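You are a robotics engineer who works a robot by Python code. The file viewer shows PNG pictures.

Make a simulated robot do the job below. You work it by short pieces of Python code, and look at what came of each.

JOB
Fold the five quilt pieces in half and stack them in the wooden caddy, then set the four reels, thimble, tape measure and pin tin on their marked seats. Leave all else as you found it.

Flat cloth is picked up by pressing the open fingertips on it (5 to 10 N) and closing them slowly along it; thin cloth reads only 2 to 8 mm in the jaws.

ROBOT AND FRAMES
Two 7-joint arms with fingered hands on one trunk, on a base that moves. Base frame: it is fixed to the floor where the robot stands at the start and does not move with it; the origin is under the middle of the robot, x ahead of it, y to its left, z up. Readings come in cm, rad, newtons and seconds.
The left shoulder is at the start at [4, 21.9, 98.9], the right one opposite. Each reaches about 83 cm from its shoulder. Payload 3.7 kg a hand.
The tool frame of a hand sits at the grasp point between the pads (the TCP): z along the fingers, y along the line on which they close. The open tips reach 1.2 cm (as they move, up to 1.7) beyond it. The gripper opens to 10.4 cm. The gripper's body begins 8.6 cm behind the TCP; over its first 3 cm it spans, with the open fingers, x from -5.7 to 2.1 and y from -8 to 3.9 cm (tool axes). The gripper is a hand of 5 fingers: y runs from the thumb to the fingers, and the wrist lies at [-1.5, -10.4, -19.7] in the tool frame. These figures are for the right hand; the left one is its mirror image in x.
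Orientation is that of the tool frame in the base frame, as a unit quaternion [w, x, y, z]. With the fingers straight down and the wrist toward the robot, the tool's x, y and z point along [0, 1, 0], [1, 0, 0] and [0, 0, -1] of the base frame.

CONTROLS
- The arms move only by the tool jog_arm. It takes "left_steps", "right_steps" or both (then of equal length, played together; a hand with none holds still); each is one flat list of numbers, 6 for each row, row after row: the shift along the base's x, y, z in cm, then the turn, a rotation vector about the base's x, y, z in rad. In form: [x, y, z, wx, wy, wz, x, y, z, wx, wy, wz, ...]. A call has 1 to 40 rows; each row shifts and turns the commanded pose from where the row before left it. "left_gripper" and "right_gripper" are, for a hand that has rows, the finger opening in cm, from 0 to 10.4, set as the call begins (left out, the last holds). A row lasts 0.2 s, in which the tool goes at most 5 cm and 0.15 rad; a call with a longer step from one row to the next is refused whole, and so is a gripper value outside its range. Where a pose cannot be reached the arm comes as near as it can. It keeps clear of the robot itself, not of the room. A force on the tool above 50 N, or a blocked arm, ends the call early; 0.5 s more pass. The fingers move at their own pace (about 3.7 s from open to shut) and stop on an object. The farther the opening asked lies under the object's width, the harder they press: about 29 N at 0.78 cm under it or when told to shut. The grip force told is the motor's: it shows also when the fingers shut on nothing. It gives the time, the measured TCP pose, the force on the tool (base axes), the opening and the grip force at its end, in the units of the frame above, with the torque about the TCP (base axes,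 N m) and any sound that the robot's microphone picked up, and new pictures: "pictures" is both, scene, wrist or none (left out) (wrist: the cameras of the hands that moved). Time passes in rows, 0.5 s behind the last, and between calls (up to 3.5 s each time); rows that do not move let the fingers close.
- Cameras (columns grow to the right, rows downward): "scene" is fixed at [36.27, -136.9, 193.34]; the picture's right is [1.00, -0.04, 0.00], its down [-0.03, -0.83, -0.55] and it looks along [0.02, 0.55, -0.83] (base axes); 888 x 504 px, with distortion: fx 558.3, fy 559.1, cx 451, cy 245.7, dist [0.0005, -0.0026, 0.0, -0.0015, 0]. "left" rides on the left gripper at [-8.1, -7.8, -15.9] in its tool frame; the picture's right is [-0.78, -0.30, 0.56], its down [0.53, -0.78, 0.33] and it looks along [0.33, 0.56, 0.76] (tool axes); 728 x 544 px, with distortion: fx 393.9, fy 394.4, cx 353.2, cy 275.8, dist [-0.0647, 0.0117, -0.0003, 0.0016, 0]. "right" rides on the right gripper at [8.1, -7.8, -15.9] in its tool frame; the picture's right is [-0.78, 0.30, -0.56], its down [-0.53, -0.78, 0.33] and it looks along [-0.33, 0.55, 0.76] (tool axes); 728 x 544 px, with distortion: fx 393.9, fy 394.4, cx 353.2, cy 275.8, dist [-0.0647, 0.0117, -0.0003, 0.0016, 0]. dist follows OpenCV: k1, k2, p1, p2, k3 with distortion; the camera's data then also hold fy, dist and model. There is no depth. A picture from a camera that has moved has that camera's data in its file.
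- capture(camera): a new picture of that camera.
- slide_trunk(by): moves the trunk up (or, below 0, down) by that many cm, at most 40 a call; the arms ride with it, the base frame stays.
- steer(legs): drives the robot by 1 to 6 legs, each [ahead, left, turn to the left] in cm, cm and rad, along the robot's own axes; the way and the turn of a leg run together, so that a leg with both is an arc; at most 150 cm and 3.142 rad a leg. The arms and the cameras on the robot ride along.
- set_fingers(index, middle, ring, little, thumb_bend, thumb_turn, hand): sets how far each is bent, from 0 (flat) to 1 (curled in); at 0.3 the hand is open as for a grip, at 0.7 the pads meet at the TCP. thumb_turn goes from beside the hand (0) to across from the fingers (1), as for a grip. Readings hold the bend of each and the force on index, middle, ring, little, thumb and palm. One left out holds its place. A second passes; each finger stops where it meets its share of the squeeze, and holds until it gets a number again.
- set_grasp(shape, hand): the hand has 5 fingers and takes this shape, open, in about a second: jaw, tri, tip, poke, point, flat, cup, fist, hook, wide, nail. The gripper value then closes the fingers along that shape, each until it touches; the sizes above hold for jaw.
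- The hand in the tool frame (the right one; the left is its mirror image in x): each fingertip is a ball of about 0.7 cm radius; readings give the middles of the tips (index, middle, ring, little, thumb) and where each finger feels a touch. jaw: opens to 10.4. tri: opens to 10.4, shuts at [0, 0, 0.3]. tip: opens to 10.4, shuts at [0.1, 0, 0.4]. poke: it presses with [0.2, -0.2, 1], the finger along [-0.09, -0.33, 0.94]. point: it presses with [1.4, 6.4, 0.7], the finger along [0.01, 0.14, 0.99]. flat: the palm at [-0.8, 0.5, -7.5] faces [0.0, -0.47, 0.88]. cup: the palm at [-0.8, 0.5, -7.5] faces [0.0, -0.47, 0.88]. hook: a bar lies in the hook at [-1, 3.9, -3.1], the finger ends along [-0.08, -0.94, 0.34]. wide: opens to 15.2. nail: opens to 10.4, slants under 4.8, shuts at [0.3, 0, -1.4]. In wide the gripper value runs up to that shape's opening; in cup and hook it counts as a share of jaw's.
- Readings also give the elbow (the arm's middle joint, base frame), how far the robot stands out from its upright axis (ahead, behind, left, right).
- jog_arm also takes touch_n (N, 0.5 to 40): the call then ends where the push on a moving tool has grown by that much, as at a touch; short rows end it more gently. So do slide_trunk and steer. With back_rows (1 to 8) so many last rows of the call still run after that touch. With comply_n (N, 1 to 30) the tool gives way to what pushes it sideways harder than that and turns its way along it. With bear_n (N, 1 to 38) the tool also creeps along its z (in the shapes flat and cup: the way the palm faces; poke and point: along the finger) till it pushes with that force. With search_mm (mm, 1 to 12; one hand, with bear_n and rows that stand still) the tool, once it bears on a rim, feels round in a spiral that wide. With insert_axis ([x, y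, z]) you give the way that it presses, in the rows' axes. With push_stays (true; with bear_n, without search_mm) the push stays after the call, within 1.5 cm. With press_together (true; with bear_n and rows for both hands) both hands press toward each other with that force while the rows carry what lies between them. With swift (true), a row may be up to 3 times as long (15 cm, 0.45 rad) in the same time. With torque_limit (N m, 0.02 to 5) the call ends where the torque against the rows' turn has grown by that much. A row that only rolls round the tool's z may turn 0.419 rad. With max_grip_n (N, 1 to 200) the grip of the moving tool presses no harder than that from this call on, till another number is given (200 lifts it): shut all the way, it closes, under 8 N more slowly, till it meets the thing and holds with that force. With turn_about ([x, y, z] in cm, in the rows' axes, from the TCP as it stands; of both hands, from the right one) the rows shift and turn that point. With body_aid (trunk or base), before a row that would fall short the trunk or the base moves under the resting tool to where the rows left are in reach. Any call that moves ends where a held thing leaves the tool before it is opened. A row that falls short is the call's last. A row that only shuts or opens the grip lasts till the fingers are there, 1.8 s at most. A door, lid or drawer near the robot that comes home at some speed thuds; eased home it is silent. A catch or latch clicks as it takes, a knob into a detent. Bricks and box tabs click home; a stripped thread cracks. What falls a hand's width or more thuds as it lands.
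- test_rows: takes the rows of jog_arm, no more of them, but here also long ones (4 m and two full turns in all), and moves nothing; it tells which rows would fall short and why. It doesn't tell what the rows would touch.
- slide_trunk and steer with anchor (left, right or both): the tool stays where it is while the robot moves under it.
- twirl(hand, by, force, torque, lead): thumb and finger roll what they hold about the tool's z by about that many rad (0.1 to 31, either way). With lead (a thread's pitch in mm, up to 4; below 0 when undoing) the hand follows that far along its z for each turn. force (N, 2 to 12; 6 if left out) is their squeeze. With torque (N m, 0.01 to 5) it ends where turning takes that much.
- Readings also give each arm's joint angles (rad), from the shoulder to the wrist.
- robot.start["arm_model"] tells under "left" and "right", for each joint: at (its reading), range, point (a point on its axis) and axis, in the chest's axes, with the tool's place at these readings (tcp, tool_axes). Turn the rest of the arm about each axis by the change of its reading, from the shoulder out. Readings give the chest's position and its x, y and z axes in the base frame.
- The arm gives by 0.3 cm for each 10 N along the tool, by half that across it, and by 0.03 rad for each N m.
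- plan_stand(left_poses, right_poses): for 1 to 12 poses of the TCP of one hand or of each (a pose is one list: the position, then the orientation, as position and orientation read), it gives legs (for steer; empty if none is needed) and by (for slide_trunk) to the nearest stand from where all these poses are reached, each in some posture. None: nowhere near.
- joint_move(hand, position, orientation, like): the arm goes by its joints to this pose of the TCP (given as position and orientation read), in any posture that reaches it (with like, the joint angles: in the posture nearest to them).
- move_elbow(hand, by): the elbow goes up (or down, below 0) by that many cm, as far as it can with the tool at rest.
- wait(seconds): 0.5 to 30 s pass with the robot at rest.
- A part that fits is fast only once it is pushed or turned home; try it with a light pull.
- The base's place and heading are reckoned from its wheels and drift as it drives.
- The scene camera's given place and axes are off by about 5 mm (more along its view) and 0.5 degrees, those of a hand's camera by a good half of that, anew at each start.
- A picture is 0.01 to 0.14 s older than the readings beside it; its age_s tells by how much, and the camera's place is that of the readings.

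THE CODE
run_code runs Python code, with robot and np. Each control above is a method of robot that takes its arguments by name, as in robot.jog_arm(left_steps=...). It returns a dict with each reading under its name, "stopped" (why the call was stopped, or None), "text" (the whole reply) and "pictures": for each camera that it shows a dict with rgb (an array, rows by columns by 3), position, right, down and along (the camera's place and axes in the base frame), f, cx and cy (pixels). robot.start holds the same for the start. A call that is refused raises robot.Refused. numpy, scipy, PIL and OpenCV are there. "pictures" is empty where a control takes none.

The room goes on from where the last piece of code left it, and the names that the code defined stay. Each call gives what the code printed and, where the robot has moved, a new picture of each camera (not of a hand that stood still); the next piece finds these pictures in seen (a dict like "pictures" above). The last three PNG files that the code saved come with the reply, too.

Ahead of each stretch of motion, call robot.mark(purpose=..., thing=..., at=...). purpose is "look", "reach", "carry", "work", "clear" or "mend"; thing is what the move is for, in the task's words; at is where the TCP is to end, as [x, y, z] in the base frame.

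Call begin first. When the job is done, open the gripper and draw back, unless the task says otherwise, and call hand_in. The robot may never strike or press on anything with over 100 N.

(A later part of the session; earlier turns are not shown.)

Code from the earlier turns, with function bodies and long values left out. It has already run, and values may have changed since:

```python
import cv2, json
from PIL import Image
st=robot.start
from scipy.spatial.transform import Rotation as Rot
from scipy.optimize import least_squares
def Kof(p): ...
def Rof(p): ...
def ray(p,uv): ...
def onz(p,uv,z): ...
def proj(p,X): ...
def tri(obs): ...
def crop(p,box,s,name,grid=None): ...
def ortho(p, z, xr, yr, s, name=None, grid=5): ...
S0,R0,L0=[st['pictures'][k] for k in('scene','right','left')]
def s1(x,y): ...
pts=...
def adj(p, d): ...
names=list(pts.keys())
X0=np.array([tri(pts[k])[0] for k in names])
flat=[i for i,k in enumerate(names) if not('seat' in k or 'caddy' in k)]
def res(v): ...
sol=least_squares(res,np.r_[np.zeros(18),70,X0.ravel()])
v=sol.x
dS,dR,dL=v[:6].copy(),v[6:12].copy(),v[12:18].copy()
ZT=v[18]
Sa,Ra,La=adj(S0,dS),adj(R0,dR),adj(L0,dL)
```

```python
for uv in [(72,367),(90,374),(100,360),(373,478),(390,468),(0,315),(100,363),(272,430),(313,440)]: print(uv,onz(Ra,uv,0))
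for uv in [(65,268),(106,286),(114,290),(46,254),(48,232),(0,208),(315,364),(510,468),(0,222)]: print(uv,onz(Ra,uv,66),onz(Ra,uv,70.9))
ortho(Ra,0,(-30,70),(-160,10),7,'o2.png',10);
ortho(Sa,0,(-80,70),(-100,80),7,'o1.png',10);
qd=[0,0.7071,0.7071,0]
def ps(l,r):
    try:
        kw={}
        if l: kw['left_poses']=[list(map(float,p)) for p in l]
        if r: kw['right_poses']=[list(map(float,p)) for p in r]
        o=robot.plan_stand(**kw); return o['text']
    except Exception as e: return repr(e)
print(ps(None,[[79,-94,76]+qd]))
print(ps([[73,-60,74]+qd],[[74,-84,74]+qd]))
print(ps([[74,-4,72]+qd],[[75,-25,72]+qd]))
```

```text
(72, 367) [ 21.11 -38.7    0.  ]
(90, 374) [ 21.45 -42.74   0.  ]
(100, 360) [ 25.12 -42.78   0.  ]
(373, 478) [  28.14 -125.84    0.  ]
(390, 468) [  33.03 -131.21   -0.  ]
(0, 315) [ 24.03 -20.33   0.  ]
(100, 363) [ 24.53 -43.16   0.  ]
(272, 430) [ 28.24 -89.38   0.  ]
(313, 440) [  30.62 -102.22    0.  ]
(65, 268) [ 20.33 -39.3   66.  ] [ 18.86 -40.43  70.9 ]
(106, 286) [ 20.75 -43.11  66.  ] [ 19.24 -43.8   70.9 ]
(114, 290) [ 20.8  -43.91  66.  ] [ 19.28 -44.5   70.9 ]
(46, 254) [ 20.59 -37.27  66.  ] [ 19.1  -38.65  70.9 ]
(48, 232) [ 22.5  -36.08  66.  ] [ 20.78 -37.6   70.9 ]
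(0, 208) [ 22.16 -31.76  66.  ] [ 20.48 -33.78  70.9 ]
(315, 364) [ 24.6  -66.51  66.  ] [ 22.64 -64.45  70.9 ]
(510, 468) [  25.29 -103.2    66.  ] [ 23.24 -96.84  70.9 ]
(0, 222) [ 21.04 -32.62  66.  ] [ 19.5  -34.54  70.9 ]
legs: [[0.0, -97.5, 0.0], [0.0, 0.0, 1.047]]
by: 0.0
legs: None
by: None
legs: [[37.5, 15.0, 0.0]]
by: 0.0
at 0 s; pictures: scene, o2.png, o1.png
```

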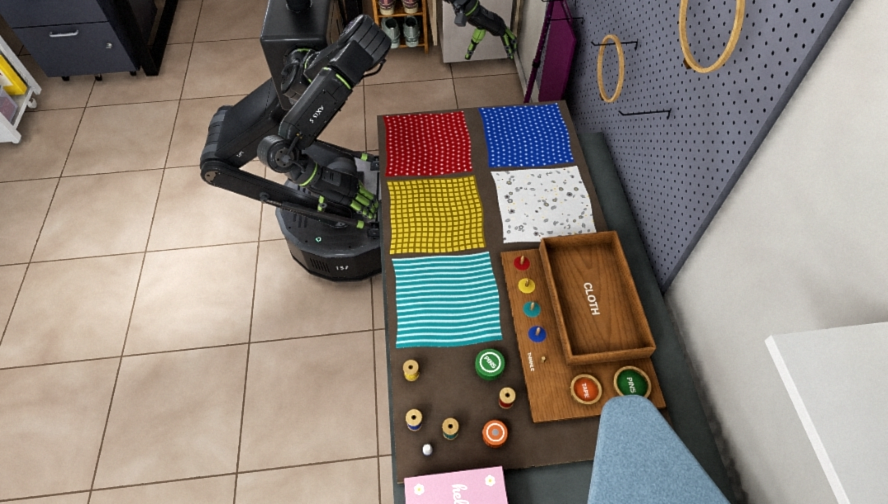

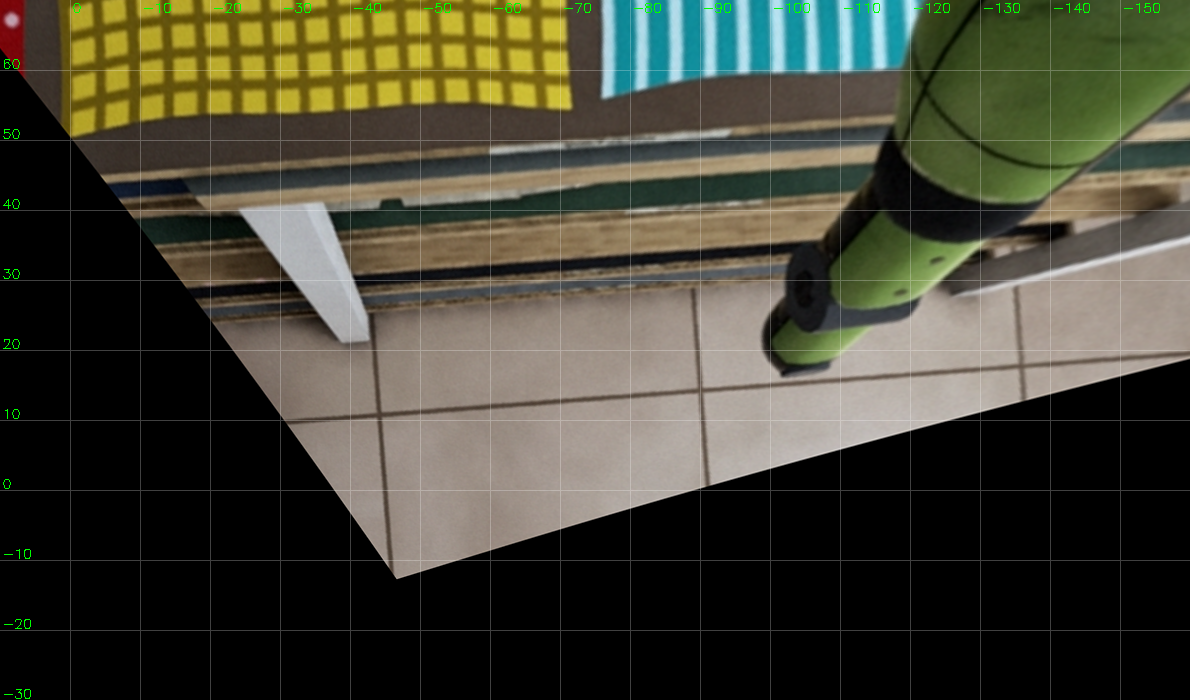

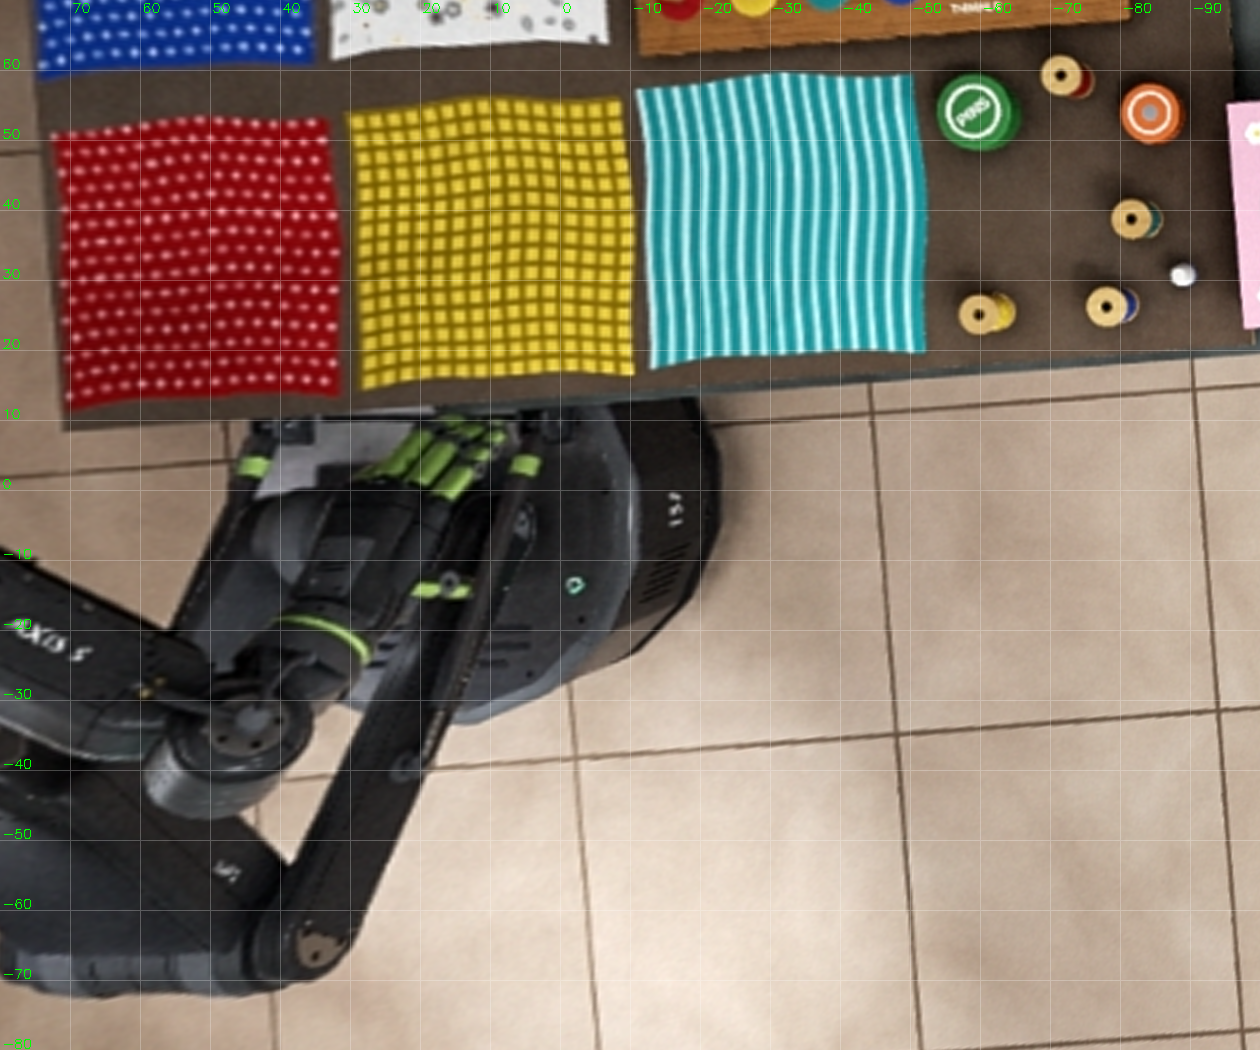

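```python
AM=st['arm_model']
def fk(hand,q):
    m=AM[hand];R=np.eye(3);t=np.zeros(3);P=[]
    for i in range(7):
        a=np.array(m['axis'][i]);a=a/np.linalg.norm(a);p=np.array(m['point'][i])
        P.append(R@p+t)
        Ri=Rot.from_rotvec(a*(q[i]-m['at'][i])).as_matrix()
        t=R@(p-Ri@p)+t;R=R@Ri
    return R@np.array(m['tcp'])+t,R@np.array(m['tool_axes']).T,np.array(P)
for h in('left','right'):
    q=np.array(AM[h]['at'])
    for e in(0.035,0.2,0.4,0.6,0.8,1.0,1.3):
        q[3]=e;p,R,P=fk(h,q);print(h,e,np.linalg.norm(P[5]-P[1]).round(1),end=' | ')
    print(R.T@(P[5]-p))
bot=[(292.5,255.5),(310,272.5),(335,280.5),(360,279.5),(381,273)];top=[(275.7,212.5),(287.5,235),(307.5,250.7),(335,257),(360,255.5),(380,250)]
for z in(1,3,5):print(z,np.linalg.norm(onz(Sa,bot,z)[:,:2],axis=1),onz(Sa,bot,z)[:,:2].tolist())
for z in(15,18,21,24):print(z,np.linalg.norm(onz(Sa,top,z)[:,:2],axis=1))
def s2(x,y): return (380+(x+.5)/5-.5,220+(y+.5)/5-.5)
def r1(x,y): return (300+(x+.5)/3-.5,(y+.5)/3-.5)
print('nl',tri([(Sa,s2(808,92)),(Ra,r1(277,262))]))
print('nr',tri([(Sa,s2(948,703)),(Ra,r1(694,615))]))
TH=0.072
RT=Rot.from_euler('z',TH).as_matrix()
def toT(X): return np.array(X)@RT
def frT(X): return np.array(X)@RT.T
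print(toT(onz(Sa,[s2(808,92),s2(1181,55),s2(1380,645),s2(948,703)],77.3)))
print(toT(onz(Sa,[s2(821,101),s2(1170,66),s2(1362,634),s2(963,680)],77.3)))
print('green corner',tri([(Sa,s1(726,128)),(La,(409,147))]))
ortho(Sa,77.3,(55,90),(-100,-50),25,'o1.png');
ortho(Ra,77.3,(55,90),(-100,-50),25,'o2.png');
ortho(Sa,ZT,(15,85),(-60,5),18,'o3.png');
```

```text
left 0.035 61.1 | left 0.2 61.1 | left 0.4 60.6 | left 0.6 59.5 | left 0.8 57.7 | left 1.0 55.5 | left 1.3 51.0 | [  1.51 -10.45 -19.73]
right 0.035 61.1 | right 0.2 61.1 | right 0.4 60.6 | right 0.6 59.5 | right 0.8 57.8 | right 1.0 55.5 | right 1.3 51.0 | [ -1.5  -10.44 -19.73]
1 [25.24 24.18 23.56 23.59 24.35] [[-22.89436899659144, -10.615100845650446], [-14.952814515171184, -19.00346024478729], [-4.685482622189873, -23.09081394435293], [5.191929288293743, -23.007139980879103], [13.431715621818036, -20.311688962060046]]
3 [25.27 24.84 24.64 24.81 25.5 ] [[-22.27671945126024, -11.926342326040185], [-14.417844291570148, -20.227370728812005], [-4.257405329799759, -24.272171092964285], [5.517173096493973, -24.18936825699612], [13.671175224060718, -21.521979510181154]]
5 [25.38 25.55 25.74 26.04 26.65] [[-21.659069905929037, -13.237583806429924], [-13.882874067969112, -21.451281212836733], [-3.8293280374096383, -25.45352824157564], [5.842416904694208, -25.37159653311315], [13.910634826303397, -22.732270058302262]]
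15 [27.67 23.92 22.14 21.22 21.88 23.49]
18 [26.61 24.06 23.33 23.09 23.89 25.3 ]
21 [25.76 24.42 24.65 24.99 25.9  27.15]
24 [25.15 25.   26.09 26.91 27.91 29.01]
nl (array([ 62.71, -57.39,  76.95]), array([0.09, 0.09]))
nr (array([ 65.08, -89.77,  76.88]), array([0.56, 0.56]))
[[ 58.27 -62.08  77.3 ]
 [ 77.64 -61.91  77.3 ]
 [ 77.66 -94.24  77.3 ]
 [ 57.88 -94.79  77.3 ]]
[[ 58.81 -62.69  77.3 ]
 [ 76.89 -62.52  77.3 ]
 [ 77.02 -93.64  77.3 ]
 [ 58.78 -93.81  77.3 ]]
green corner (array([ 88.03, -14.02,  69.81]), array([0.02, 0.02]))
at 0 s; pictures: o1.png, o2.png, o3.png
```

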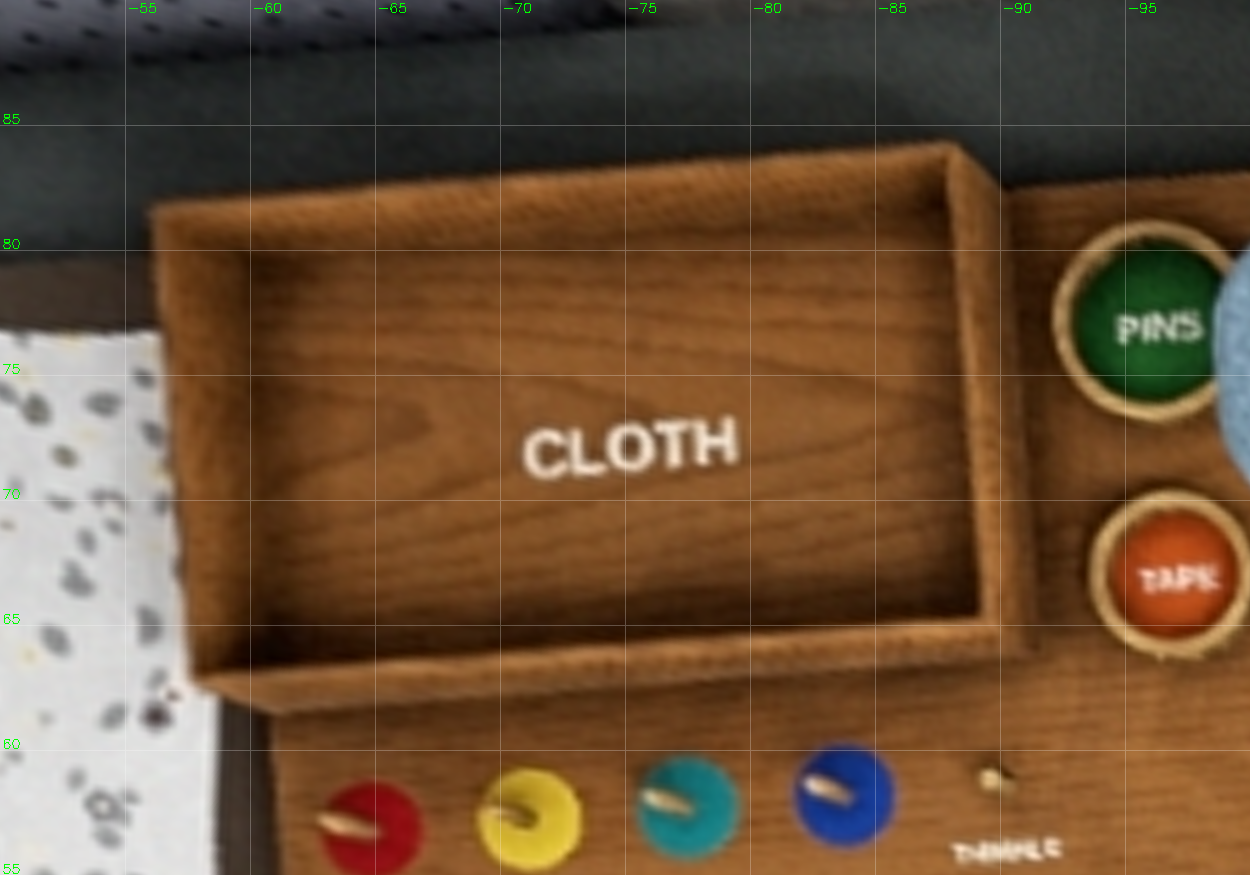

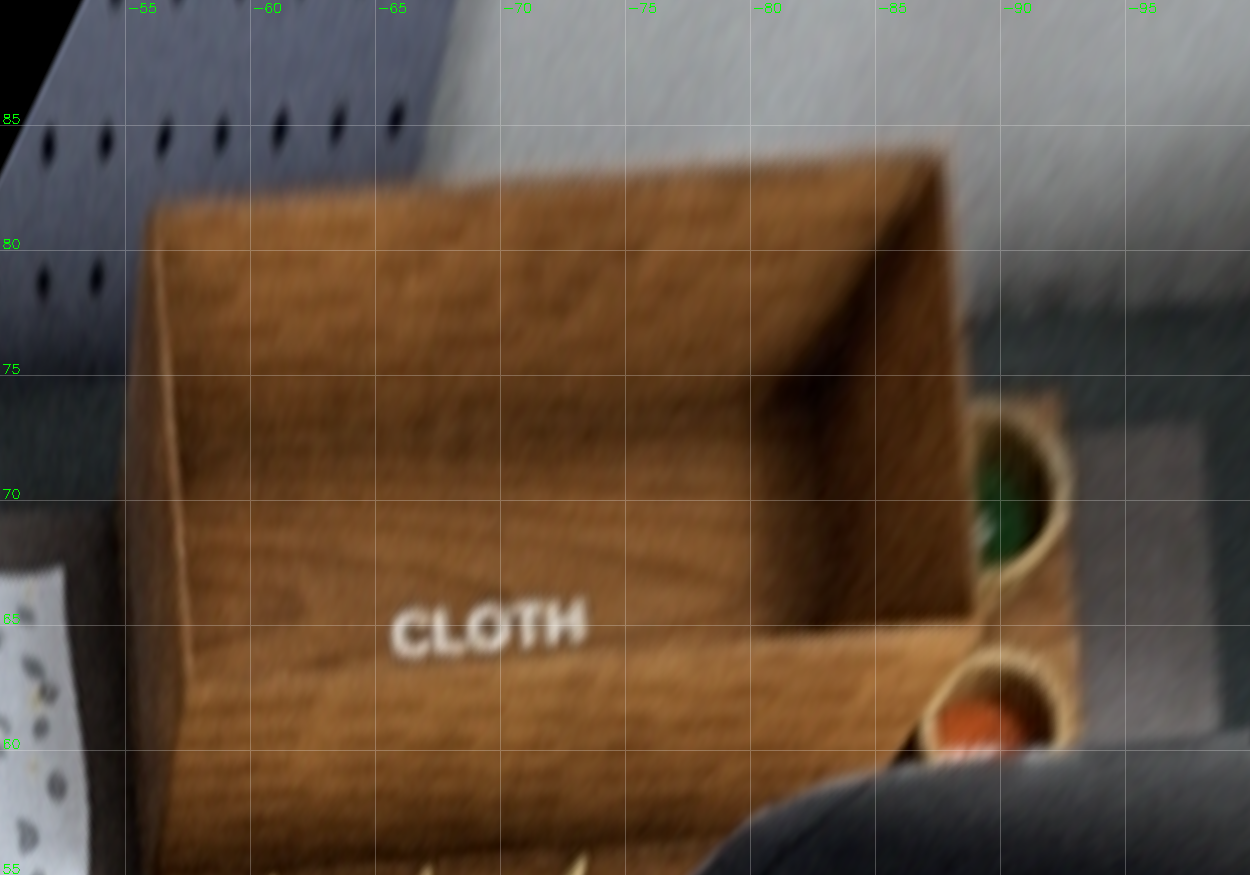

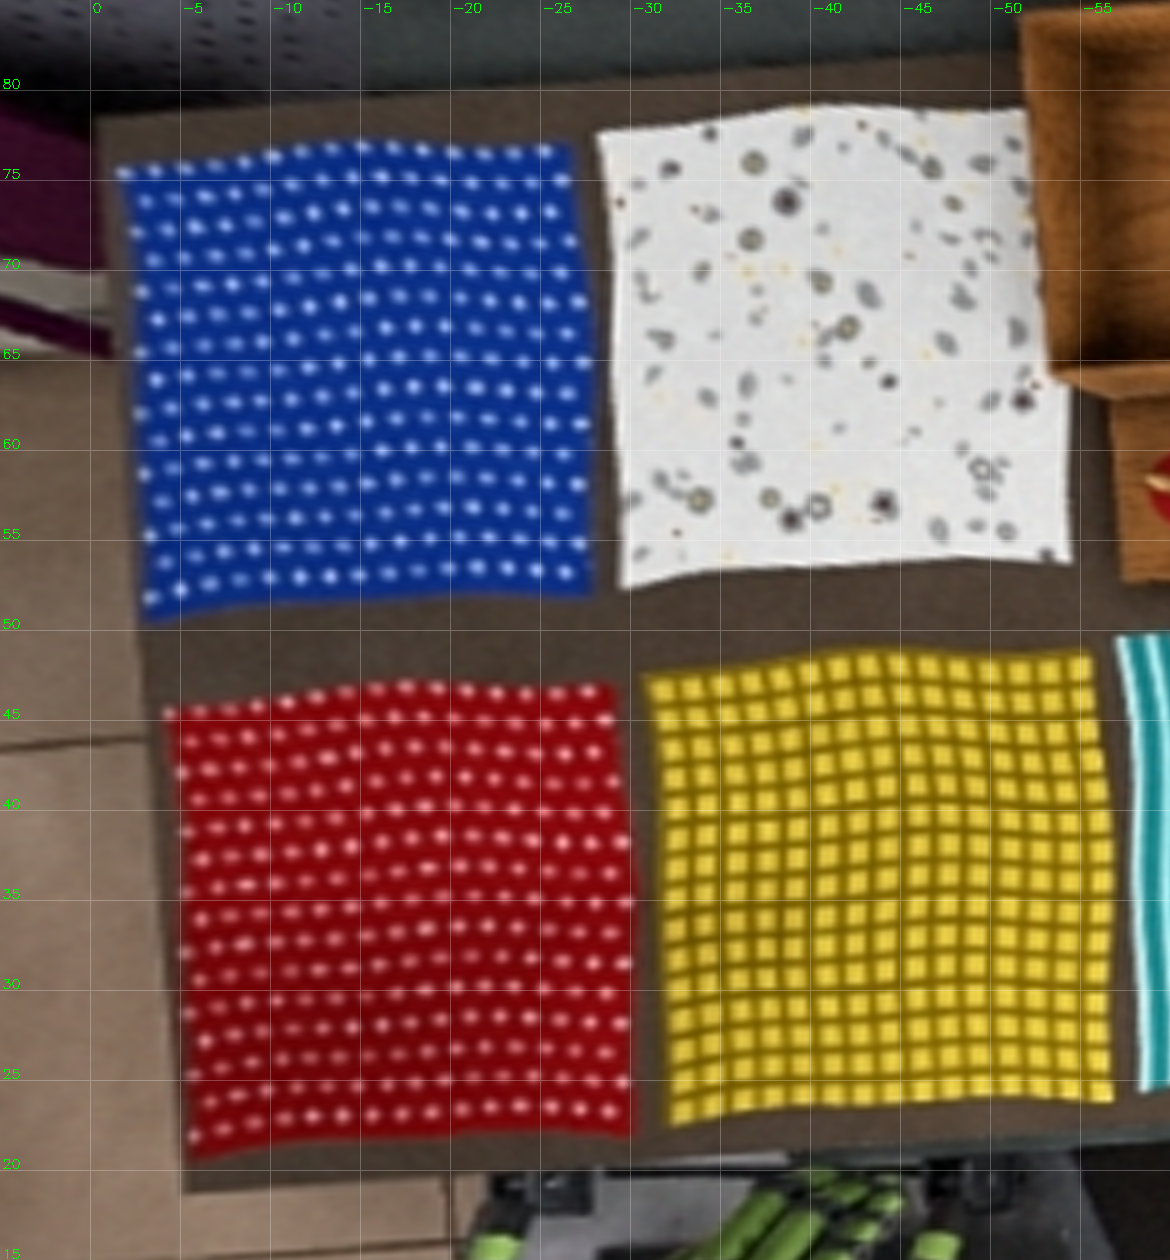

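```python
RD=np.array([[0,1,0],[1,0,0],[0,0,-1.]]).T   # tool axes as columns, fingers down
def ori(hand,yaw=0,pitch=0,roll=0,base=0.):
    # degrees; pitch>0 fingers point forward; roll>0 wrist outward; yaw>0 wrist swings outward
    s=1 if hand=='right' else -1
    return (Rot.from_euler('z',base+np.radians(s*yaw))*Rot.from_euler('y',-np.radians(pitch))*Rot.from_euler('x',np.radians(s*roll))).as_matrix()@RD
def quat(R):
    q=Rot.from_matrix(R).as_quat(); return [float(q[3]),float(q[0]),float(q[1]),float(q[2])]
def q2R(q): return Rot.from_quat([q[1],q[2],q[3],q[0]]).as_matrix()
def ik(hand,p,R,q0,w=0.02,elbow=None):
    lim=np.array(AM[hand]['range'])
    def f(q):
        pp,RR,P=fk(hand,q)
        r=list(pp-p)+list(20*Rot.from_matrix(RR@R.T).as_rotvec())+list(w*(q-q0))
        if elbow is not None: r.append(0.02*(P[3][2]-elbow))
        return r
    s=least_squares(f,np.clip(q0,lim[:,0]+.01,lim[:,1]-.01),bounds=(lim[:,0],lim[:,1]))
    return s.x,np.linalg.norm(s.fun[:6]),fk(hand,s.x)[2]
rng=np.random.default_rng(0)
for h,s in(('right',-1),('left',1)):
    lim=np.array(AM[h]['range'])
    for p in([41.5,s*9,-20],[71,s*9,-26.5]):
        print(h,p);out=[]
        for i in range(25):
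            q,e,P=ik(h,np.array(p),ori(h,roll=8),rng.uniform(lim[:,0],lim[:,1]),w=0.001,elbow=-10)
            if e<0.05 and not any(np.abs(q-o).max()<0.2 for o in out):
                out.append(q);print('   ',q,'elbow',P[3],'wrist',P[5])
```

```text
right [41.5, -9, -20]
    [ 1.12  0.7  -1.12  2.31  0.78 -1.69  1.4 ] elbow [ 27.2  -40.79 -10.  ] wrist [ 31.06 -13.23  -0.67]
    [-1.15  2.45  1.08  2.31  0.96 -1.14  1.86] elbow [ 27.68 -40.47   9.74] wrist [ 31.06 -13.24  -0.67]
    [-1.15  2.45  1.08  2.31 -2.18  1.14 -1.28] elbow [ 27.68 -40.47   9.74] wrist [ 31.06 -13.24  -0.67]
    [ 1.12  0.7  -1.12  2.31 -2.37  1.69 -1.74] elbow [ 27.2 -40.8 -10. ] wrist [ 31.05 -13.23  -0.67]
right [71, -9, -26.5]
    [ 1.2   0.15 -0.9   0.8   0.69 -1.08  0.55] elbow [ 33.84 -25.07 -10.  ] wrist [ 60.56 -13.23  -7.17]
    [ 1.74 -0.4   2.46  0.8   1.23  0.55  2.75] elbow [ 33.42 -10.44   3.63] wrist [ 60.57 -13.23  -7.17]
    [ 1.2   0.15 -0.9   0.8  -2.45  1.08 -2.59] elbow [ 33.84 -25.07 -10.  ] wrist [ 60.55 -13.23  -7.17]
    [ 1.74 -0.4   2.46  0.8  -1.92 -0.55 -0.39] elbow [ 33.42 -10.44   3.63] wrist [ 60.57 -13.24  -7.17]
left [41.5, 9, -20]
    [ 1.14  0.69 -1.13  2.3  -2.36  1.7  -1.73] elbow [ 27.57  40.83 -10.  ] wrist [31.05 13.22 -0.68]
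    [ 1.14  0.69 -1.13  2.3   0.78 -1.69  1.41] elbow [ 27.56  40.85 -10.  ] wrist [31.05 13.24 -0.67]
    [-1.15  2.47  1.09  2.3   0.97 -1.15  1.86] elbow [27.96 40.53  9.68] wrist [31.05 13.24 -0.67]
    [-1.15  2.47  1.09  2.3  -2.17  1.15 -1.28] elbow [27.96 40.51  9.69] wrist [31.04 13.23 -0.68]
left [71, 9, -26.5]
    [ 1.21  0.15 -0.91  0.8  -2.46  1.08 -2.58] elbow [ 33.91  25.21 -10.  ] wrist [60.55 13.22 -7.17]
    [ 1.21  0.15 -0.91  0.8   0.69 -1.08  0.56] elbow [ 33.91  25.23 -10.  ] wrist [60.55 13.24 -7.18]
    [ 1.14 -0.4   0.65  0.8  -0.56 -1.12 -0.11] elbow [ 31.53  10.83 -10.9 ] wrist [60.54 13.23 -7.18]
    [ 1.75 -0.4   2.49  0.79 -1.96 -0.54 -0.36] elbow [33.4  10.86  3.69] wrist [60.56 13.23 -7.18]
at 0 s; pictures: none, as the robot has not moved
```

```python
q0=np.array(st['right_joint angles'])
for g in([1.12,0.7,-1.12,2.31,0.78,-1.69,1.4],[1.12,0.7,-1.12,2.31,-2.37,1.69,-1.74]):
    q1,e,P=ik('right',np.array([41.5,-13,-12]),ori('right',roll=8),np.array(g),elbow=-5)
    print(q1,e)
    for t in np.linspace(0,1,9):
        p,R,P=fk('right',q0+(q1-q0)*t);print('  ',p+[0,0,98.8],R[:,2],'elb',P[3]+[0,0,98.8],'wr',P[5]+[0,0,98.8])
LAST=st
def pose(h,r=None):
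    r=r or LAST; return np.array(r[h+'_position']),q2R(r[h+'_orientation'])
def delta(a,b): return list(b[0]-a[0])+list(Rot.from_matrix(b[1]@a[1].T).as_rotvec())
for half,roll in((9,8),(9,0),(10.5,0)):
    o=robot.test_rows(left_steps=[float(x) for x in delta(pose('left'),(np.array([41.5,half,85]),ori('left',roll=roll)))],right_steps=[float(x) for x in delta(pose('right'),(np.array([41.5,-half,85]),ori('right',roll=roll)))])
    print(half,roll,o['text'])
```

```text
[ 1.3   0.81 -0.96  2.31  1.07 -1.74  1.32] 1.0190935561517099e-05
   [ 15.92 -56.58  92.31] [ 0.01 -0.   -1.  ] elb [ 22.3  -35.78 120.67] wr [  5.29 -58.05 111.94]
   [ -2.01 -61.67  95.45] [-0.57 -0.15 -0.81] elb [ 24.32 -37.02 117.84] wr [  0.88 -54.63 116.48]
   [-16.78 -57.97 109.6 ] [-0.95 -0.   -0.32] elb [ 25.99 -38.11 114.82] wr [ -0.17 -49.4  121.9 ]
   [-19.77 -45.68 128.57] [-0.92  0.35  0.19] elb [ 27.29 -39.07 111.6 ] wr [  2.36 -43.03 126.59]
   [ -8.45 -28.85 142.44] [-0.52  0.74  0.43] elb [ 28.19 -39.96 108.2 ] wr [  7.87 -36.26 129.06]
   [ 12.02 -13.49 143.26] [-0.    0.96  0.27] elb [ 28.64 -40.82 104.64] wr [ 15.12 -29.78 128.24]
   [ 31.94  -4.8  129.67] [ 0.33  0.92 -0.21] elb [ 28.54 -41.66 100.97] wr [ 22.47 -24.19 123.76]
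   [ 42.72  -5.09 107.63] [ 0.32  0.61 -0.73] elb [ 27.84 -42.54  97.31] wr [ 28.23 -19.93 116.02]
   [ 41.5 -13.   86.8] [-0.    0.14 -0.99] elb [ 26.48 -43.47  93.8 ] wr [ 31.06 -17.23 106.13]
[ 1.3   0.81 -0.96  2.31 -2.07  1.74 -1.82] 1.039440686844606e-05
   [ 15.92 -56.58  92.31] [ 0.01 -0.   -1.  ] elb [ 22.3  -35.78 120.67] wr [  5.29 -58.05 111.94]
   [  0.7  -50.91  94.42] [-0.46  0.03 -0.89] elb [ 24.32 -37.02 117.84] wr [  0.88 -54.63 116.49]
   [ -8.09 -41.04 102.72] [-0.74  0.17 -0.65] elb [ 25.99 -38.11 114.82] wr [ -0.16 -49.4  121.9 ]
   [ -7.74 -29.19 112.21] [-0.82  0.38 -0.43] elb [ 27.29 -39.08 111.6 ] wr [  2.36 -43.04 126.59]
   [  0.79 -18.15 118.  ] [-0.73  0.61 -0.32] elb [ 28.19 -39.96 108.2 ] wr [  7.88 -36.26 129.06]
   [ 13.85 -10.32 117.29] [-0.52  0.77 -0.38] elb [ 28.63 -40.82 104.64] wr [ 15.12 -29.78 128.25]
   [ 27.    -7.06 110.11] [-0.28  0.76 -0.58] elb [ 28.54 -41.67 100.97] wr [ 22.47 -24.19 123.77]
   [36.72 -8.39 98.84] [-0.1   0.54 -0.84] elb [ 27.83 -42.54  97.31] wr [ 28.23 -19.93 116.02]
   [ 41.5 -13.   86.8] [-0.    0.14 -0.99] elb [ 26.47 -43.47  93.8 ] wr [ 31.05 -17.23 106.13]
9 8 right hand would fall short: row 1 (row 1: joint 4 at its end (1 is at the shoulder); short by 29.7 cm and 0.087 rad; another posture of the arm reaches the last pose; with body_aid the robot looks for a place from which the rows are in reach)
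left fingertips at the last pose, as now bent (base frame): [[47.2, 8.5, 84.9], [47.3, 10.1, 84.6], [47.4, 11.9, 84.7], [47.1, 13.6, 86.4], [35.5, 9.1, 84.9]]
right fingertips at the last pose, as now bent (base frame): [[47.2, -8.3, 84.9], [47.3, -9.9, 84.6], [47.3, -11.7, 84.7], [47.1, -13.4, 86.4], [35.5, -8.9, 84.9]]
9 0 right hand would fall short: row 1 (row 1: joint 4 at its end (1 is at the shoulder); short by 31.8 cm and 0.0 rad; another posture of the arm reaches the last pose; with body_aid the robot looks for a place from which the rows are in reach)
left fingertips at the last pose, as now bent (base frame): [[47.2, 8.5, 84.8], [47.3, 10.2, 84.7], [47.4, 11.9, 85.1], [47.1, 13.4, 87.0], [35.5, 9.1, 84.9]]
right fingertips at the last pose, as now bent (base frame): [[47.2, -8.3, 84.8], [47.3, -10.0, 84.7], [47.3, -11.7, 85.1], [47.1, -13.2, 87.0], [35.5, -8.9, 84.9]]
10.5 0 right hand would fall short: row 1 (row 1: joint 4 at its end (1 is at the shoulder); short by 29.9 cm and 0.0 rad; another posture of the arm reaches the last pose; with body_aid the robot looks for a place from which the rows are in reach)
left fingertips at the last pose, as now bent (base frame): [[47.2, 10.0, 84.8], [47.3, 11.7, 84.7], [47.4, 13.4, 85.1], [47.1, 14.9, 87.0], [35.5, 10.6, 84.9]]
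right fingertips at the last pose, as now bent (base frame): [[47.2, -9.8, 84.8], [47.3, -11.5, 84.7], [47.3, -13.2, 85.1], [47.1, -14.7, 87.0], [35.5, -10.4, 84.9]]
at 0 s; pictures: scene
```

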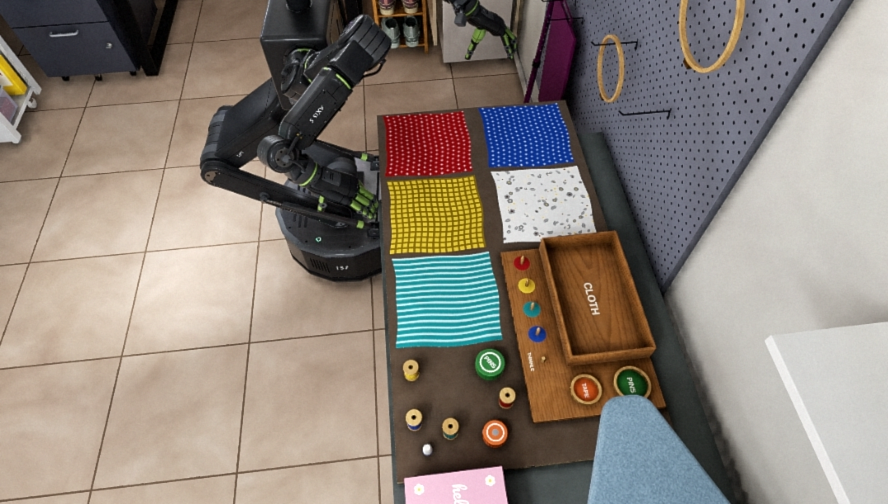

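```python
from scipy.spatial.transform import Slerp
from scipy.interpolate import PchipInterpolator
PICS=[]
def fl(a): return [float(x) for x in np.ravel(a)]
def keep(r,tag=''):
    global LAST
    if 'left_position' in r and 'right_position' in r: LAST=r
    else: LAST={**LAST,**r}
    for k,p in r.get('pictures',{}).items(): PICS.append((tag,k,p))
    return r
def show(r=None,hands=('left','right'),more=False):
    r=r or LAST
    print('t',r.get('clock'),'stopped',r.get('stopped'),'base',r.get('robot x, y, heading'),'chest',r.get('chest position'))
    for h in hands:
        if h+'_position' not in r: continue
        p,R=pose(h,r)
        print(' ',h,'T',toT(p),'z',RT.T@R[:,2],'F',r[h+'_contact_force'],'gap',r[h+'_finger_gap'],'grip',r[h+'_finger_force'],'ff',r[h+'_finger forces'])
        if more: print('     q',r[h+'_joint angles'],'elbow',r[h+'_elbow'],'tips',r[h+'_fingertips'])
def mark(purpose,thing,at): robot.mark(purpose=purpose,thing=thing,at=fl(np.round(at,1)))
def legto(u,v,hd=TH,frm=None):
    x,y,h=frm if frm is not None else LAST['robot x, y, heading']
    d=frT([u,v,0])[:2]-[x,y]; t=hd-h
    a=h+t/2; k=1 if abs(t)<1e-4 else (t/2)/np.sin(t/2)
    return [float(k*(d[0]*np.cos(a)+d[1]*np.sin(a))),float(k*(-d[0]*np.sin(a)+d[1]*np.cos(a))),float(t)]
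def P(hand,u,v,z,yaw=0,pitch=0,roll=0): return (frT([u,v,z]),ori(hand,yaw,pitch,roll,TH))
mark('reach','red quilt piece',frT([33,-29,72]))
r=keep(robot.steer(legs=[legto(-8.5,-19.6)]));show(r,more=True)
tp=P('right',36,-43,88,roll=8)
try:
    r=keep(robot.joint_move(hand='right',position=fl(tp[0]),orientation=quat(tp[1]),like=[1.2,0.9,-1.0,2.1,1.0,-1.6,1.3]));show(r,more=True);print(r['text'])
except robot.Refused as e: print('refused',e)
```

```text
t 2.3 stopped None base [-6.74, -20.14, 0.076] chest [-6.92, -19.91, 98.8]
  left T [ 43.7  -27.98  95.05] z [-0.01  0.   -1.  ] F [-0.7, 0.0, -0.1] gap 10.37 grip 0.1 ff [0.1, 0.1, 0.0, 0.1, 0.0, 0.1]
     q [1.785, 0.002, -1.312, 1.346, 1.094, -1.705, 1.253] elbow [26.27, 2.8, 106.11] tips [[-0.65, 5.7, 0.29], [1.12, 5.93, 0.35], [2.82, 6.01, -0.03], [4.3, 5.68, -1.88], [0.04, -5.89, 0.19]]
  right T [  7.69 -76.09  91.98] z [ 0.01  0.   -1.  ] F [0.2, 0.7, 0.3] gap 10.37 grip 0.0 ff [0.0, 0.1, 0.1, 0.0, 0.0, 0.0]
     q [2.421, 0.4, 1.323, 1.906, 1.342, 1.674, 0.801] elbow [18.01, -54.0, 120.59] tips [[0.65, 5.73, 0.31], [-1.11, 5.88, 0.45], [-2.82, 5.98, 0.05], [-4.31, 5.72, -1.87], [-0.04, -5.94, 0.23]]
refused it found no way there; nothing moved
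at 2 s; pictures: scene, right, left
```

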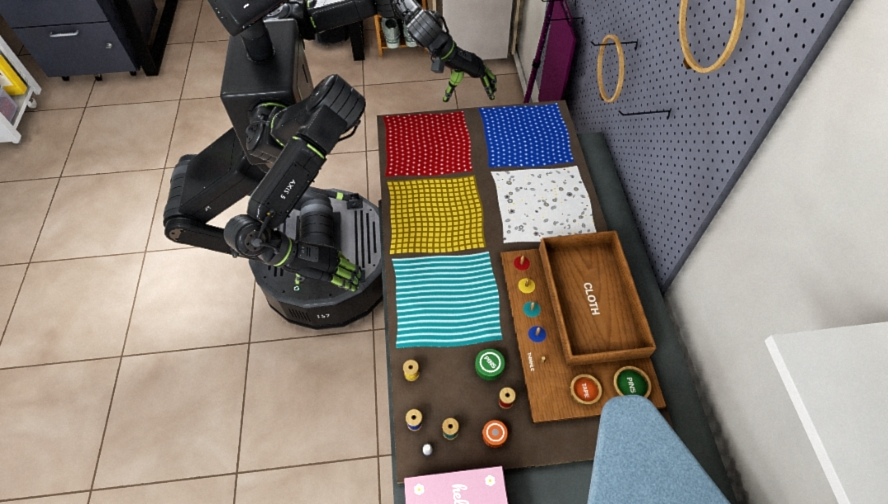

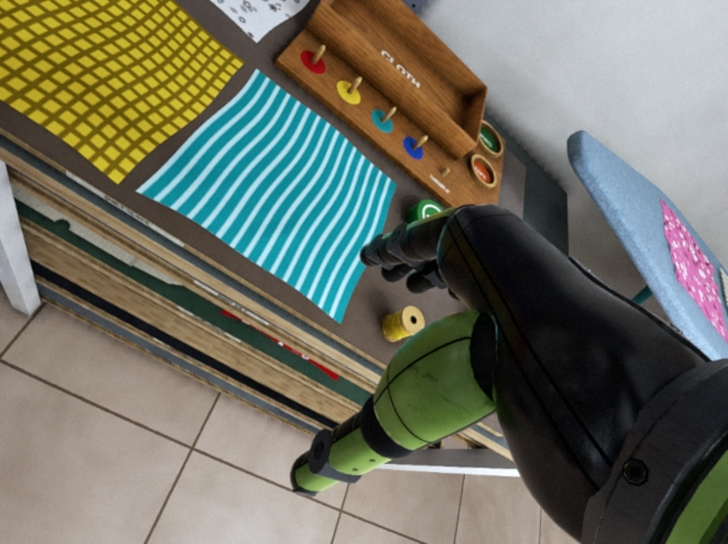

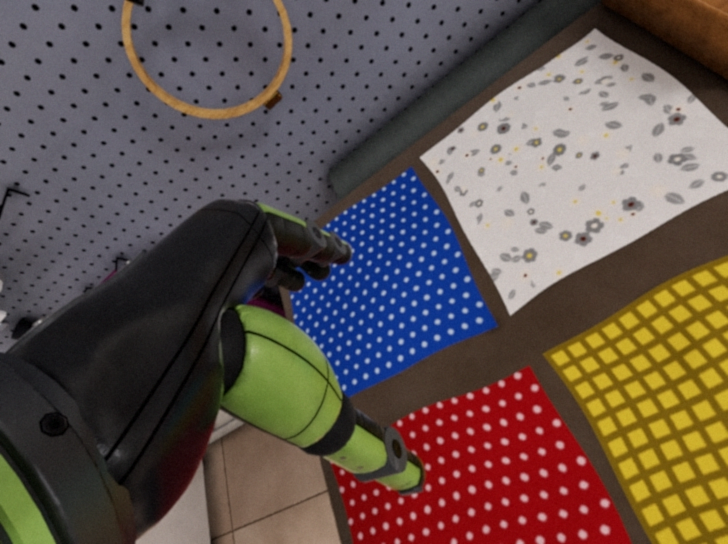

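```python
R1=seen['right'];L1=seen['left'];S1=seen['scene'];ST1=LAST
def chest(r=None):
    r=r or LAST; return np.array(r['chest position']),np.array(r['chest axes']).T
def toC(ps,r=None):
    c,A=chest(r); return A.T@(ps[0]-c),A.T@ps[1]
def pathinfo(h,qa,qb):
    pa,pb=fk(h,qa)[0],fk(h,qb)[0];dev=0;low=1e9;xmin=1e9
    for t in np.linspace(0,1,15):
        p=fk(h,qa+(qb-qa)*t)[0];s=np.clip((p-pa)@(pb-pa)/((pb-pa)@(pb-pa)),0,1)
        dev=max(dev,np.linalg.norm(p-pa-s*(pb-pa)));low=min(low,p[2]);xmin=min(xmin,p[0])
    return dev,low-min(pa[2],pb[2]),xmin
q0=np.array(LAST['right_joint angles']);out=[]
for x in(40,50,60):
  for y in(-50,-38,-26):
    for z in(-14,-8):
      for pit in(0,20):
        for el in(25,15,5):
          q,e,Pp=ik('right',np.array([x,y,z]),ori('right',pitch=pit,roll=8),np.array([2.0,0.5,-0.8,1.5,1.3,-0.7,1.0]),w=0.003,elbow=el)
          if e<0.1: out.append((pathinfo('right',q0,q),x,y,z,pit,q,Pp[3]))
out.sort(key=lambda o:o[0][0])
for o in out[:30]:print(np.array(o[0]),o[1:5],o[5],o[6])
```

```text
[ 54.67   0.   -15.74] (50, -50, -14, 20) [-0.09  1.99 -0.34  1.67  2.86 -0.21 -0.81] [  6.88 -50.88  12.32]
[ 54.67   0.   -15.75] (50, -50, -14, 20) [-0.09  1.99 -0.34  1.67  2.86 -0.21 -0.81] [  6.88 -50.88  12.34]
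[ 54.75  -1.66 -20.5 ] (40, -38, -8, 20) [ 0.3   2.39 -0.63  2.28 -0.71 -0.03  3.  ] [ -1.29 -44.06  22.08]
[ 54.92   0.   -17.11] (50, -50, -14, 20) [ 0.25  1.74 -0.4   1.67  1.94 -0.42 -0.1 ] [  4.58 -53.09   4.99]
[ 55.31   0.   -20.5 ] (40, -38, -14, 20) [ 0.12  2.34 -0.67  2.31 -0.8  -0.26  3.  ] [  3.01 -45.37  21.3 ]
[ 55.67  -0.13 -18.4 ] (50, -50, -8, 20) [ 0.33  1.73 -0.28  1.64  1.88 -0.62 -0.02] [  4.29 -53.09   5.  ]
[ 56.52  -0.38 -18.35] (50, -50, -8, 20) [-0.    2.08 -0.33  1.64  2.75 -0.32 -0.61] [  5.82 -49.71  14.99]
[ 56.61  -0.36 -18.15] (50, -50, -8, 20) [-0.02  2.1  -0.34  1.64  2.86 -0.31 -0.7 ] [  6.11 -49.3   15.7 ]
[ 57.38   0.   -22.58] (40, -38, -14, 20) [ 0.41  2.12 -0.76  2.31  0.48 -0.2   1.59] [ -0.99 -49.35  14.99]
[ 58.     0.   -20.43] (40, -50, -14, 0) [ 0.02  2.27 -0.59  1.77  2.86 -0.47 -0.65] [  5.11 -46.68  19.71]
[ 58.16   0.   -20.86] (40, -50, -14, 0) [ 0.23  2.09 -0.57  1.77  2.35 -0.59 -0.26] [  2.21 -49.72  14.99]
[ 58.6   -0.7  -23.63] (40, -38, -8, 0) [ 0.58  1.73 -0.28  2.07  1.66 -1.14  0.53] [  3.03 -53.08   5.  ]
[ 58.75   0.   -24.16] (40, -38, -14, 0) [ 0.19  2.08 -0.36  2.12  1.76 -0.56  0.51] [  2.88 -49.75  15.  ]
[ 58.88  -0.   -20.52] (40, -50, -14, 20) [ 0.56  2.09 -0.98  1.93  2.86 -0.22 -0.92] [ -2.78 -50.05  12.81]
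[ 58.88   0.   -20.52] (40, -50, -14, 20) [ 0.57  2.09 -0.98  1.93  2.86 -0.22 -0.92] [ -2.79 -50.05  12.8 ]
[ 59.04  -0.41 -22.35] (40, -50, -8, 0) [ 0.32  2.09 -0.47  1.72  2.29 -0.79 -0.17] [  0.8 -49.6  15. ]
[ 59.35  -0.51 -21.9 ] (40, -50, -8, 0) [ 0.09  2.35 -0.56  1.72  2.86 -0.62 -0.58] [  3.73 -44.97  21.75]
[ 59.46   0.   -23.44] (40, -38, -14, 0) [ 0.66  1.76 -0.58  2.12  1.55 -0.94  0.56] [  2.27 -53.05   5.  ]
[ 59.66  -1.3  -25.35] (40, -38, -8, 0) [ 0.3   2.08 -0.25  2.07  1.92 -0.76  0.43] [  1.4  -49.66  15.  ]
[ 59.73   0.   -22.56] (40, -50, -8, 20) [ 0.52  2.2  -0.84  1.91  2.86 -0.33 -0.8 ] [ -3.55 -48.18  16.02]
[ 59.91  -0.99 -25.85] (40, -38, -8, 20) [ 0.57  2.16 -0.67  2.28  1.44 -0.29  0.73] [ -3.79 -48.7   15.  ]
[ 59.92   0.   -22.96] (40, -50, -8, 20) [ 0.57  2.17 -0.85  1.91  2.72 -0.35 -0.68] [ -3.99 -48.64  14.99]
[ 60.34   0.   -22.69] (40, -50, -8, 0) [ 0.84  1.78 -0.62  1.72  1.85 -1.13  0.06] [  0.92 -52.95   5.  ]
[ 60.47   0.   -24.83] (40, -38, -14, 0) [-0.07  2.48 -0.45  2.12  2.86 -0.18 -0.4 ] [  7.41 -41.67  24.58]
[ 60.77   0.   -22.37] (40, -50, -14, 0) [ 0.87  1.8  -0.85  1.77  1.85 -0.92  0.03] [  0.24 -52.88   5.  ]
[ 61.2   -0.   -25.32] (40, -38, -14, 20) [ 1.09  1.91 -1.18  2.31  1.11 -0.49  0.79] [ -3.69 -52.16   5.  ]
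[ 61.9   -1.52 -26.91] (40, -38, -8, 0) [ 0.09  2.49 -0.39  2.07  2.64 -0.4  -0.13] [  3.59 -41.48  24.99]
[ 62.01   0.   -24.68] (40, -50, -14, 20) [ 1.14  1.96 -1.28  1.93  1.99 -0.43 -0.21] [ -5.33 -51.7    5.  ]
[ 62.03  -0.03 -26.86] (40, -38, -8, 20) [ 1.14  1.92 -0.99  2.28  1.41 -0.66  0.62] [ -4.03 -52.07   5.  ]
[ 62.63   0.   -26.07] (40, -50, -8, 20) [ 1.18  1.97 -1.12  1.91  1.97 -0.63 -0.11] [ -5.62 -51.62   5.  ]
at 2 s; pictures: none, as the robot has not moved
```

```python
from scipy.optimize import minimize
limR=np.array(AM['right']['range'])
qg,e,Pp=ik('right',np.array([44,-20,-11]),ori('right',roll=8),np.array([1.3,0.9,-0.9,2.1,1.1,-1.6,1.3]),elbow=2);print(qg,e)
def cost(qm,ver=False):
    a=pathinfo('right',q0,qm);b=pathinfo('right',qm,qg);p,R,_=fk('right',qm)
    L=np.linalg.norm(p-fk('right',q0)[0])+np.linalg.norm(p-fk('right',qg)[0])
    c=0.1*L+max(0,a[0]-15)**2+max(0,b[0]-15)**2+0.1*(a[0]+b[0])+max(0,-a[1]-3)**2+max(0,-b[1]-3)**2+max(0,-13-p[2])**2+2*(1+R[2,2])+0.3*np.sum((qm-q0)**2+(qm-qg)**2)
    if ver: print(np.array(a),np.array(b),p,R[:,2],L,c)
    return c
for g in([2.0,0.8,0.3,1.0,1.3,0.3,1.0],[1.5,1.2,0,1.2,1.3,0,1.0],[2.0,0.5,0.5,1.3,1.3,0.2,0.8]):
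    s=minimize(cost,g,method='SLSQP',bounds=limR+[0.15,-0.15],options=dict(maxiter=40));print(s.x);cost(s.x,True)
```

```text
[ 1.65  1.11 -1.35  2.22  1.25 -1.38  1.17] 2.2232285437764787e-05
[ 1.51 -0.25  0.19  2.36 -1.65  1.86  2.85]
[17.15  0.    1.24] [17.47  0.    3.12] [20.55 -0.77 20.49] [ 0.51  0.8  -0.3 ] 105.82944549569699 38.736337990536484
[-0.87  0.73  0.52  1.71  1.25  1.79  1.25]
[15.11 -1.9   1.42] [15.28  0.   15.04] [ 15.04 -56.65  -6.09] [0.44 0.18 0.88] 48.017652488390134 21.33290683805533
[ 1.4  -0.25  0.28  2.36 -1.39  1.86  2.12]
[17.11  0.    1.4 ] [18.01  0.    3.52] [20.87 -2.77 18.84] [0.45 0.89 0.04] 101.13703069579358 39.699346686997664
at 2 s; pictures: none, as the robot has not moved
```

```python
def swivel(h,Pp):
    S,E,W=Pp[1],Pp[3],Pp[5];n=(W-S)/np.linalg.norm(W-S);up=np.array([0,0,1.]);up=up-n*(up@n);up/=np.linalg.norm(up)
    o=np.cross(n,up)*(1 if h=='right' else -1);return np.arctan2((E-S)@o,(E-S)@up)
def iks(h,p,R,q0,sw):
    lim=np.array(AM[h]['range'])
    def f(q):
        pp,RR,Pp=fk(h,q)
        return list(pp-p)+list(20*Rot.from_matrix(RR@R.T).as_rotvec())+list(0.003*(q-q0))+[2*((swivel(h,Pp)-sw+np.pi)%(2*np.pi)-np.pi)]
    s=least_squares(f,np.clip(q0,lim[:,0]+.01,lim[:,1]-.01),bounds=(lim[:,0],lim[:,1]));return s.x,np.linalg.norm(s.fun[:6])
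p0,Rr0,P0=fk('right',q0);sw0=swivel('right',P0);print(sw0,swivel('right',fk('right',qg)[2]))
q=q0.copy()
for t in np.linspace(0,1,6):
    p=p0+(np.array([55,-45,-10])-p0)*t;q,e=iks('right',p,ori('right'),q,sw0);print(p,q,round(e,2))
for sw in np.linspace(sw0,1.8,14):
    q,e=iks('right',p,ori('right'),q,sw);print(round(sw,2),q,round(e,2))
cur=pose('right')
def rowsthru(cur,wps):
    o=[]
    for w in wps: o+=delta(cur,w);cur=w
    return fl(o)
for wps in([P('right',46,-65,89),P('right',48,-43,88),P('right',35,-41,88)],[P('right',52,-70,89,pitch=25),P('right',55,-43,88,pitch=10),P('right',35,-41,88)]):
    print(robot.test_rows(right_steps=rowsthru(cur,wps))['text'])
```

```text
-0.8545692919723654 1.686860023802059
[ 16.   -56.53  -6.51] [2.42 0.39 1.33 1.91 1.34 1.66 0.81] 0.0
[ 23.8  -54.22  -7.21] [2.36 0.22 1.51 1.96 1.43 1.55 0.96] 0.0
[ 31.6  -51.92  -7.91] [2.33 0.09 1.68 1.94 1.51 1.42 1.13] 0.0
[ 39.4  -49.61  -8.6 ] [ 2.29 -0.01  1.84  1.84  1.57  1.29  1.32] 0.0
[ 47.2  -47.31  -9.3 ] [ 2.24 -0.05  1.98  1.68  1.59  1.17  1.52] 0.0
[ 55. -45. -10.] [ 2.17 -0.05  2.08  1.44  1.55  1.06  1.75] 0.0
-0.85 [ 2.17 -0.05  2.08  1.44  1.55  1.06  1.75] 0.0
-0.65 [2.27 0.02 2.24 1.44 1.39 0.92 1.77] 0.0
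-0.45 [2.37 0.11 2.39 1.44 1.21 0.79 1.82] 0.0
-0.24 [2.45 0.21 2.54 1.44 0.99 0.66 1.91] 0.0
-0.04 [2.47 0.23 2.57 1.44 0.94 0.64 1.94] 0.02
0.17 [2.47 0.23 2.57 1.44 0.94 0.64 1.94] 0.05
0.37 [2.47 0.23 2.57 1.44 0.94 0.64 1.93] 0.08
0.57 [2.47 0.23 2.57 1.44 0.94 0.64 1.93] 0.11
0.78 [2.47 0.23 2.57 1.44 0.94 0.64 1.93] 0.14
0.98 [2.47 0.23 2.57 1.44 0.94 0.64 1.93] 0.17
1.19 [2.47 0.23 2.57 1.44 0.94 0.64 1.93] 0.2
1.39 [2.47 0.24 2.57 1.44 0.94 0.64 1.93] 0.23
1.6 [2.47 0.24 2.57 1.44 0.95 0.64 1.92] 0.26
1.8 [2.47 0.24 2.57 1.44 0.95 0.64 1.92] 0.29
right hand would fall short: row 2, 3 (row 2: the arm would meet the robot's body; short by 4.6 cm and 0.0 rad; another posture of the arm reaches the last pose; with body_aid the robot looks for a place from which the rows are in reach)
right fingertips at the last pose, as now bent (base frame): [[43.5, -37.3, 87.8], [43.8, -39.0, 87.7], [43.9, -40.7, 88.1], [43.8, -42.2, 90.0], [31.9, -38.7, 87.9]]
right hand would fall short: row 2, 3 (row 2: the arm would meet the robot's body; short by 2.7 cm and 0.017 rad; another posture of the arm reaches the last pose; with body_aid the robot looks for a place from which the rows are in reach)
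right fingertips at the last pose, as now bent (base frame): [[43.5, -37.3, 87.8], [43.8, -39.0, 87.7], [43.9, -40.7, 88.1], [43.8, -42.2, 90.0], [31.9, -38.7, 87.9]]
at 2 s; pictures: scene
```

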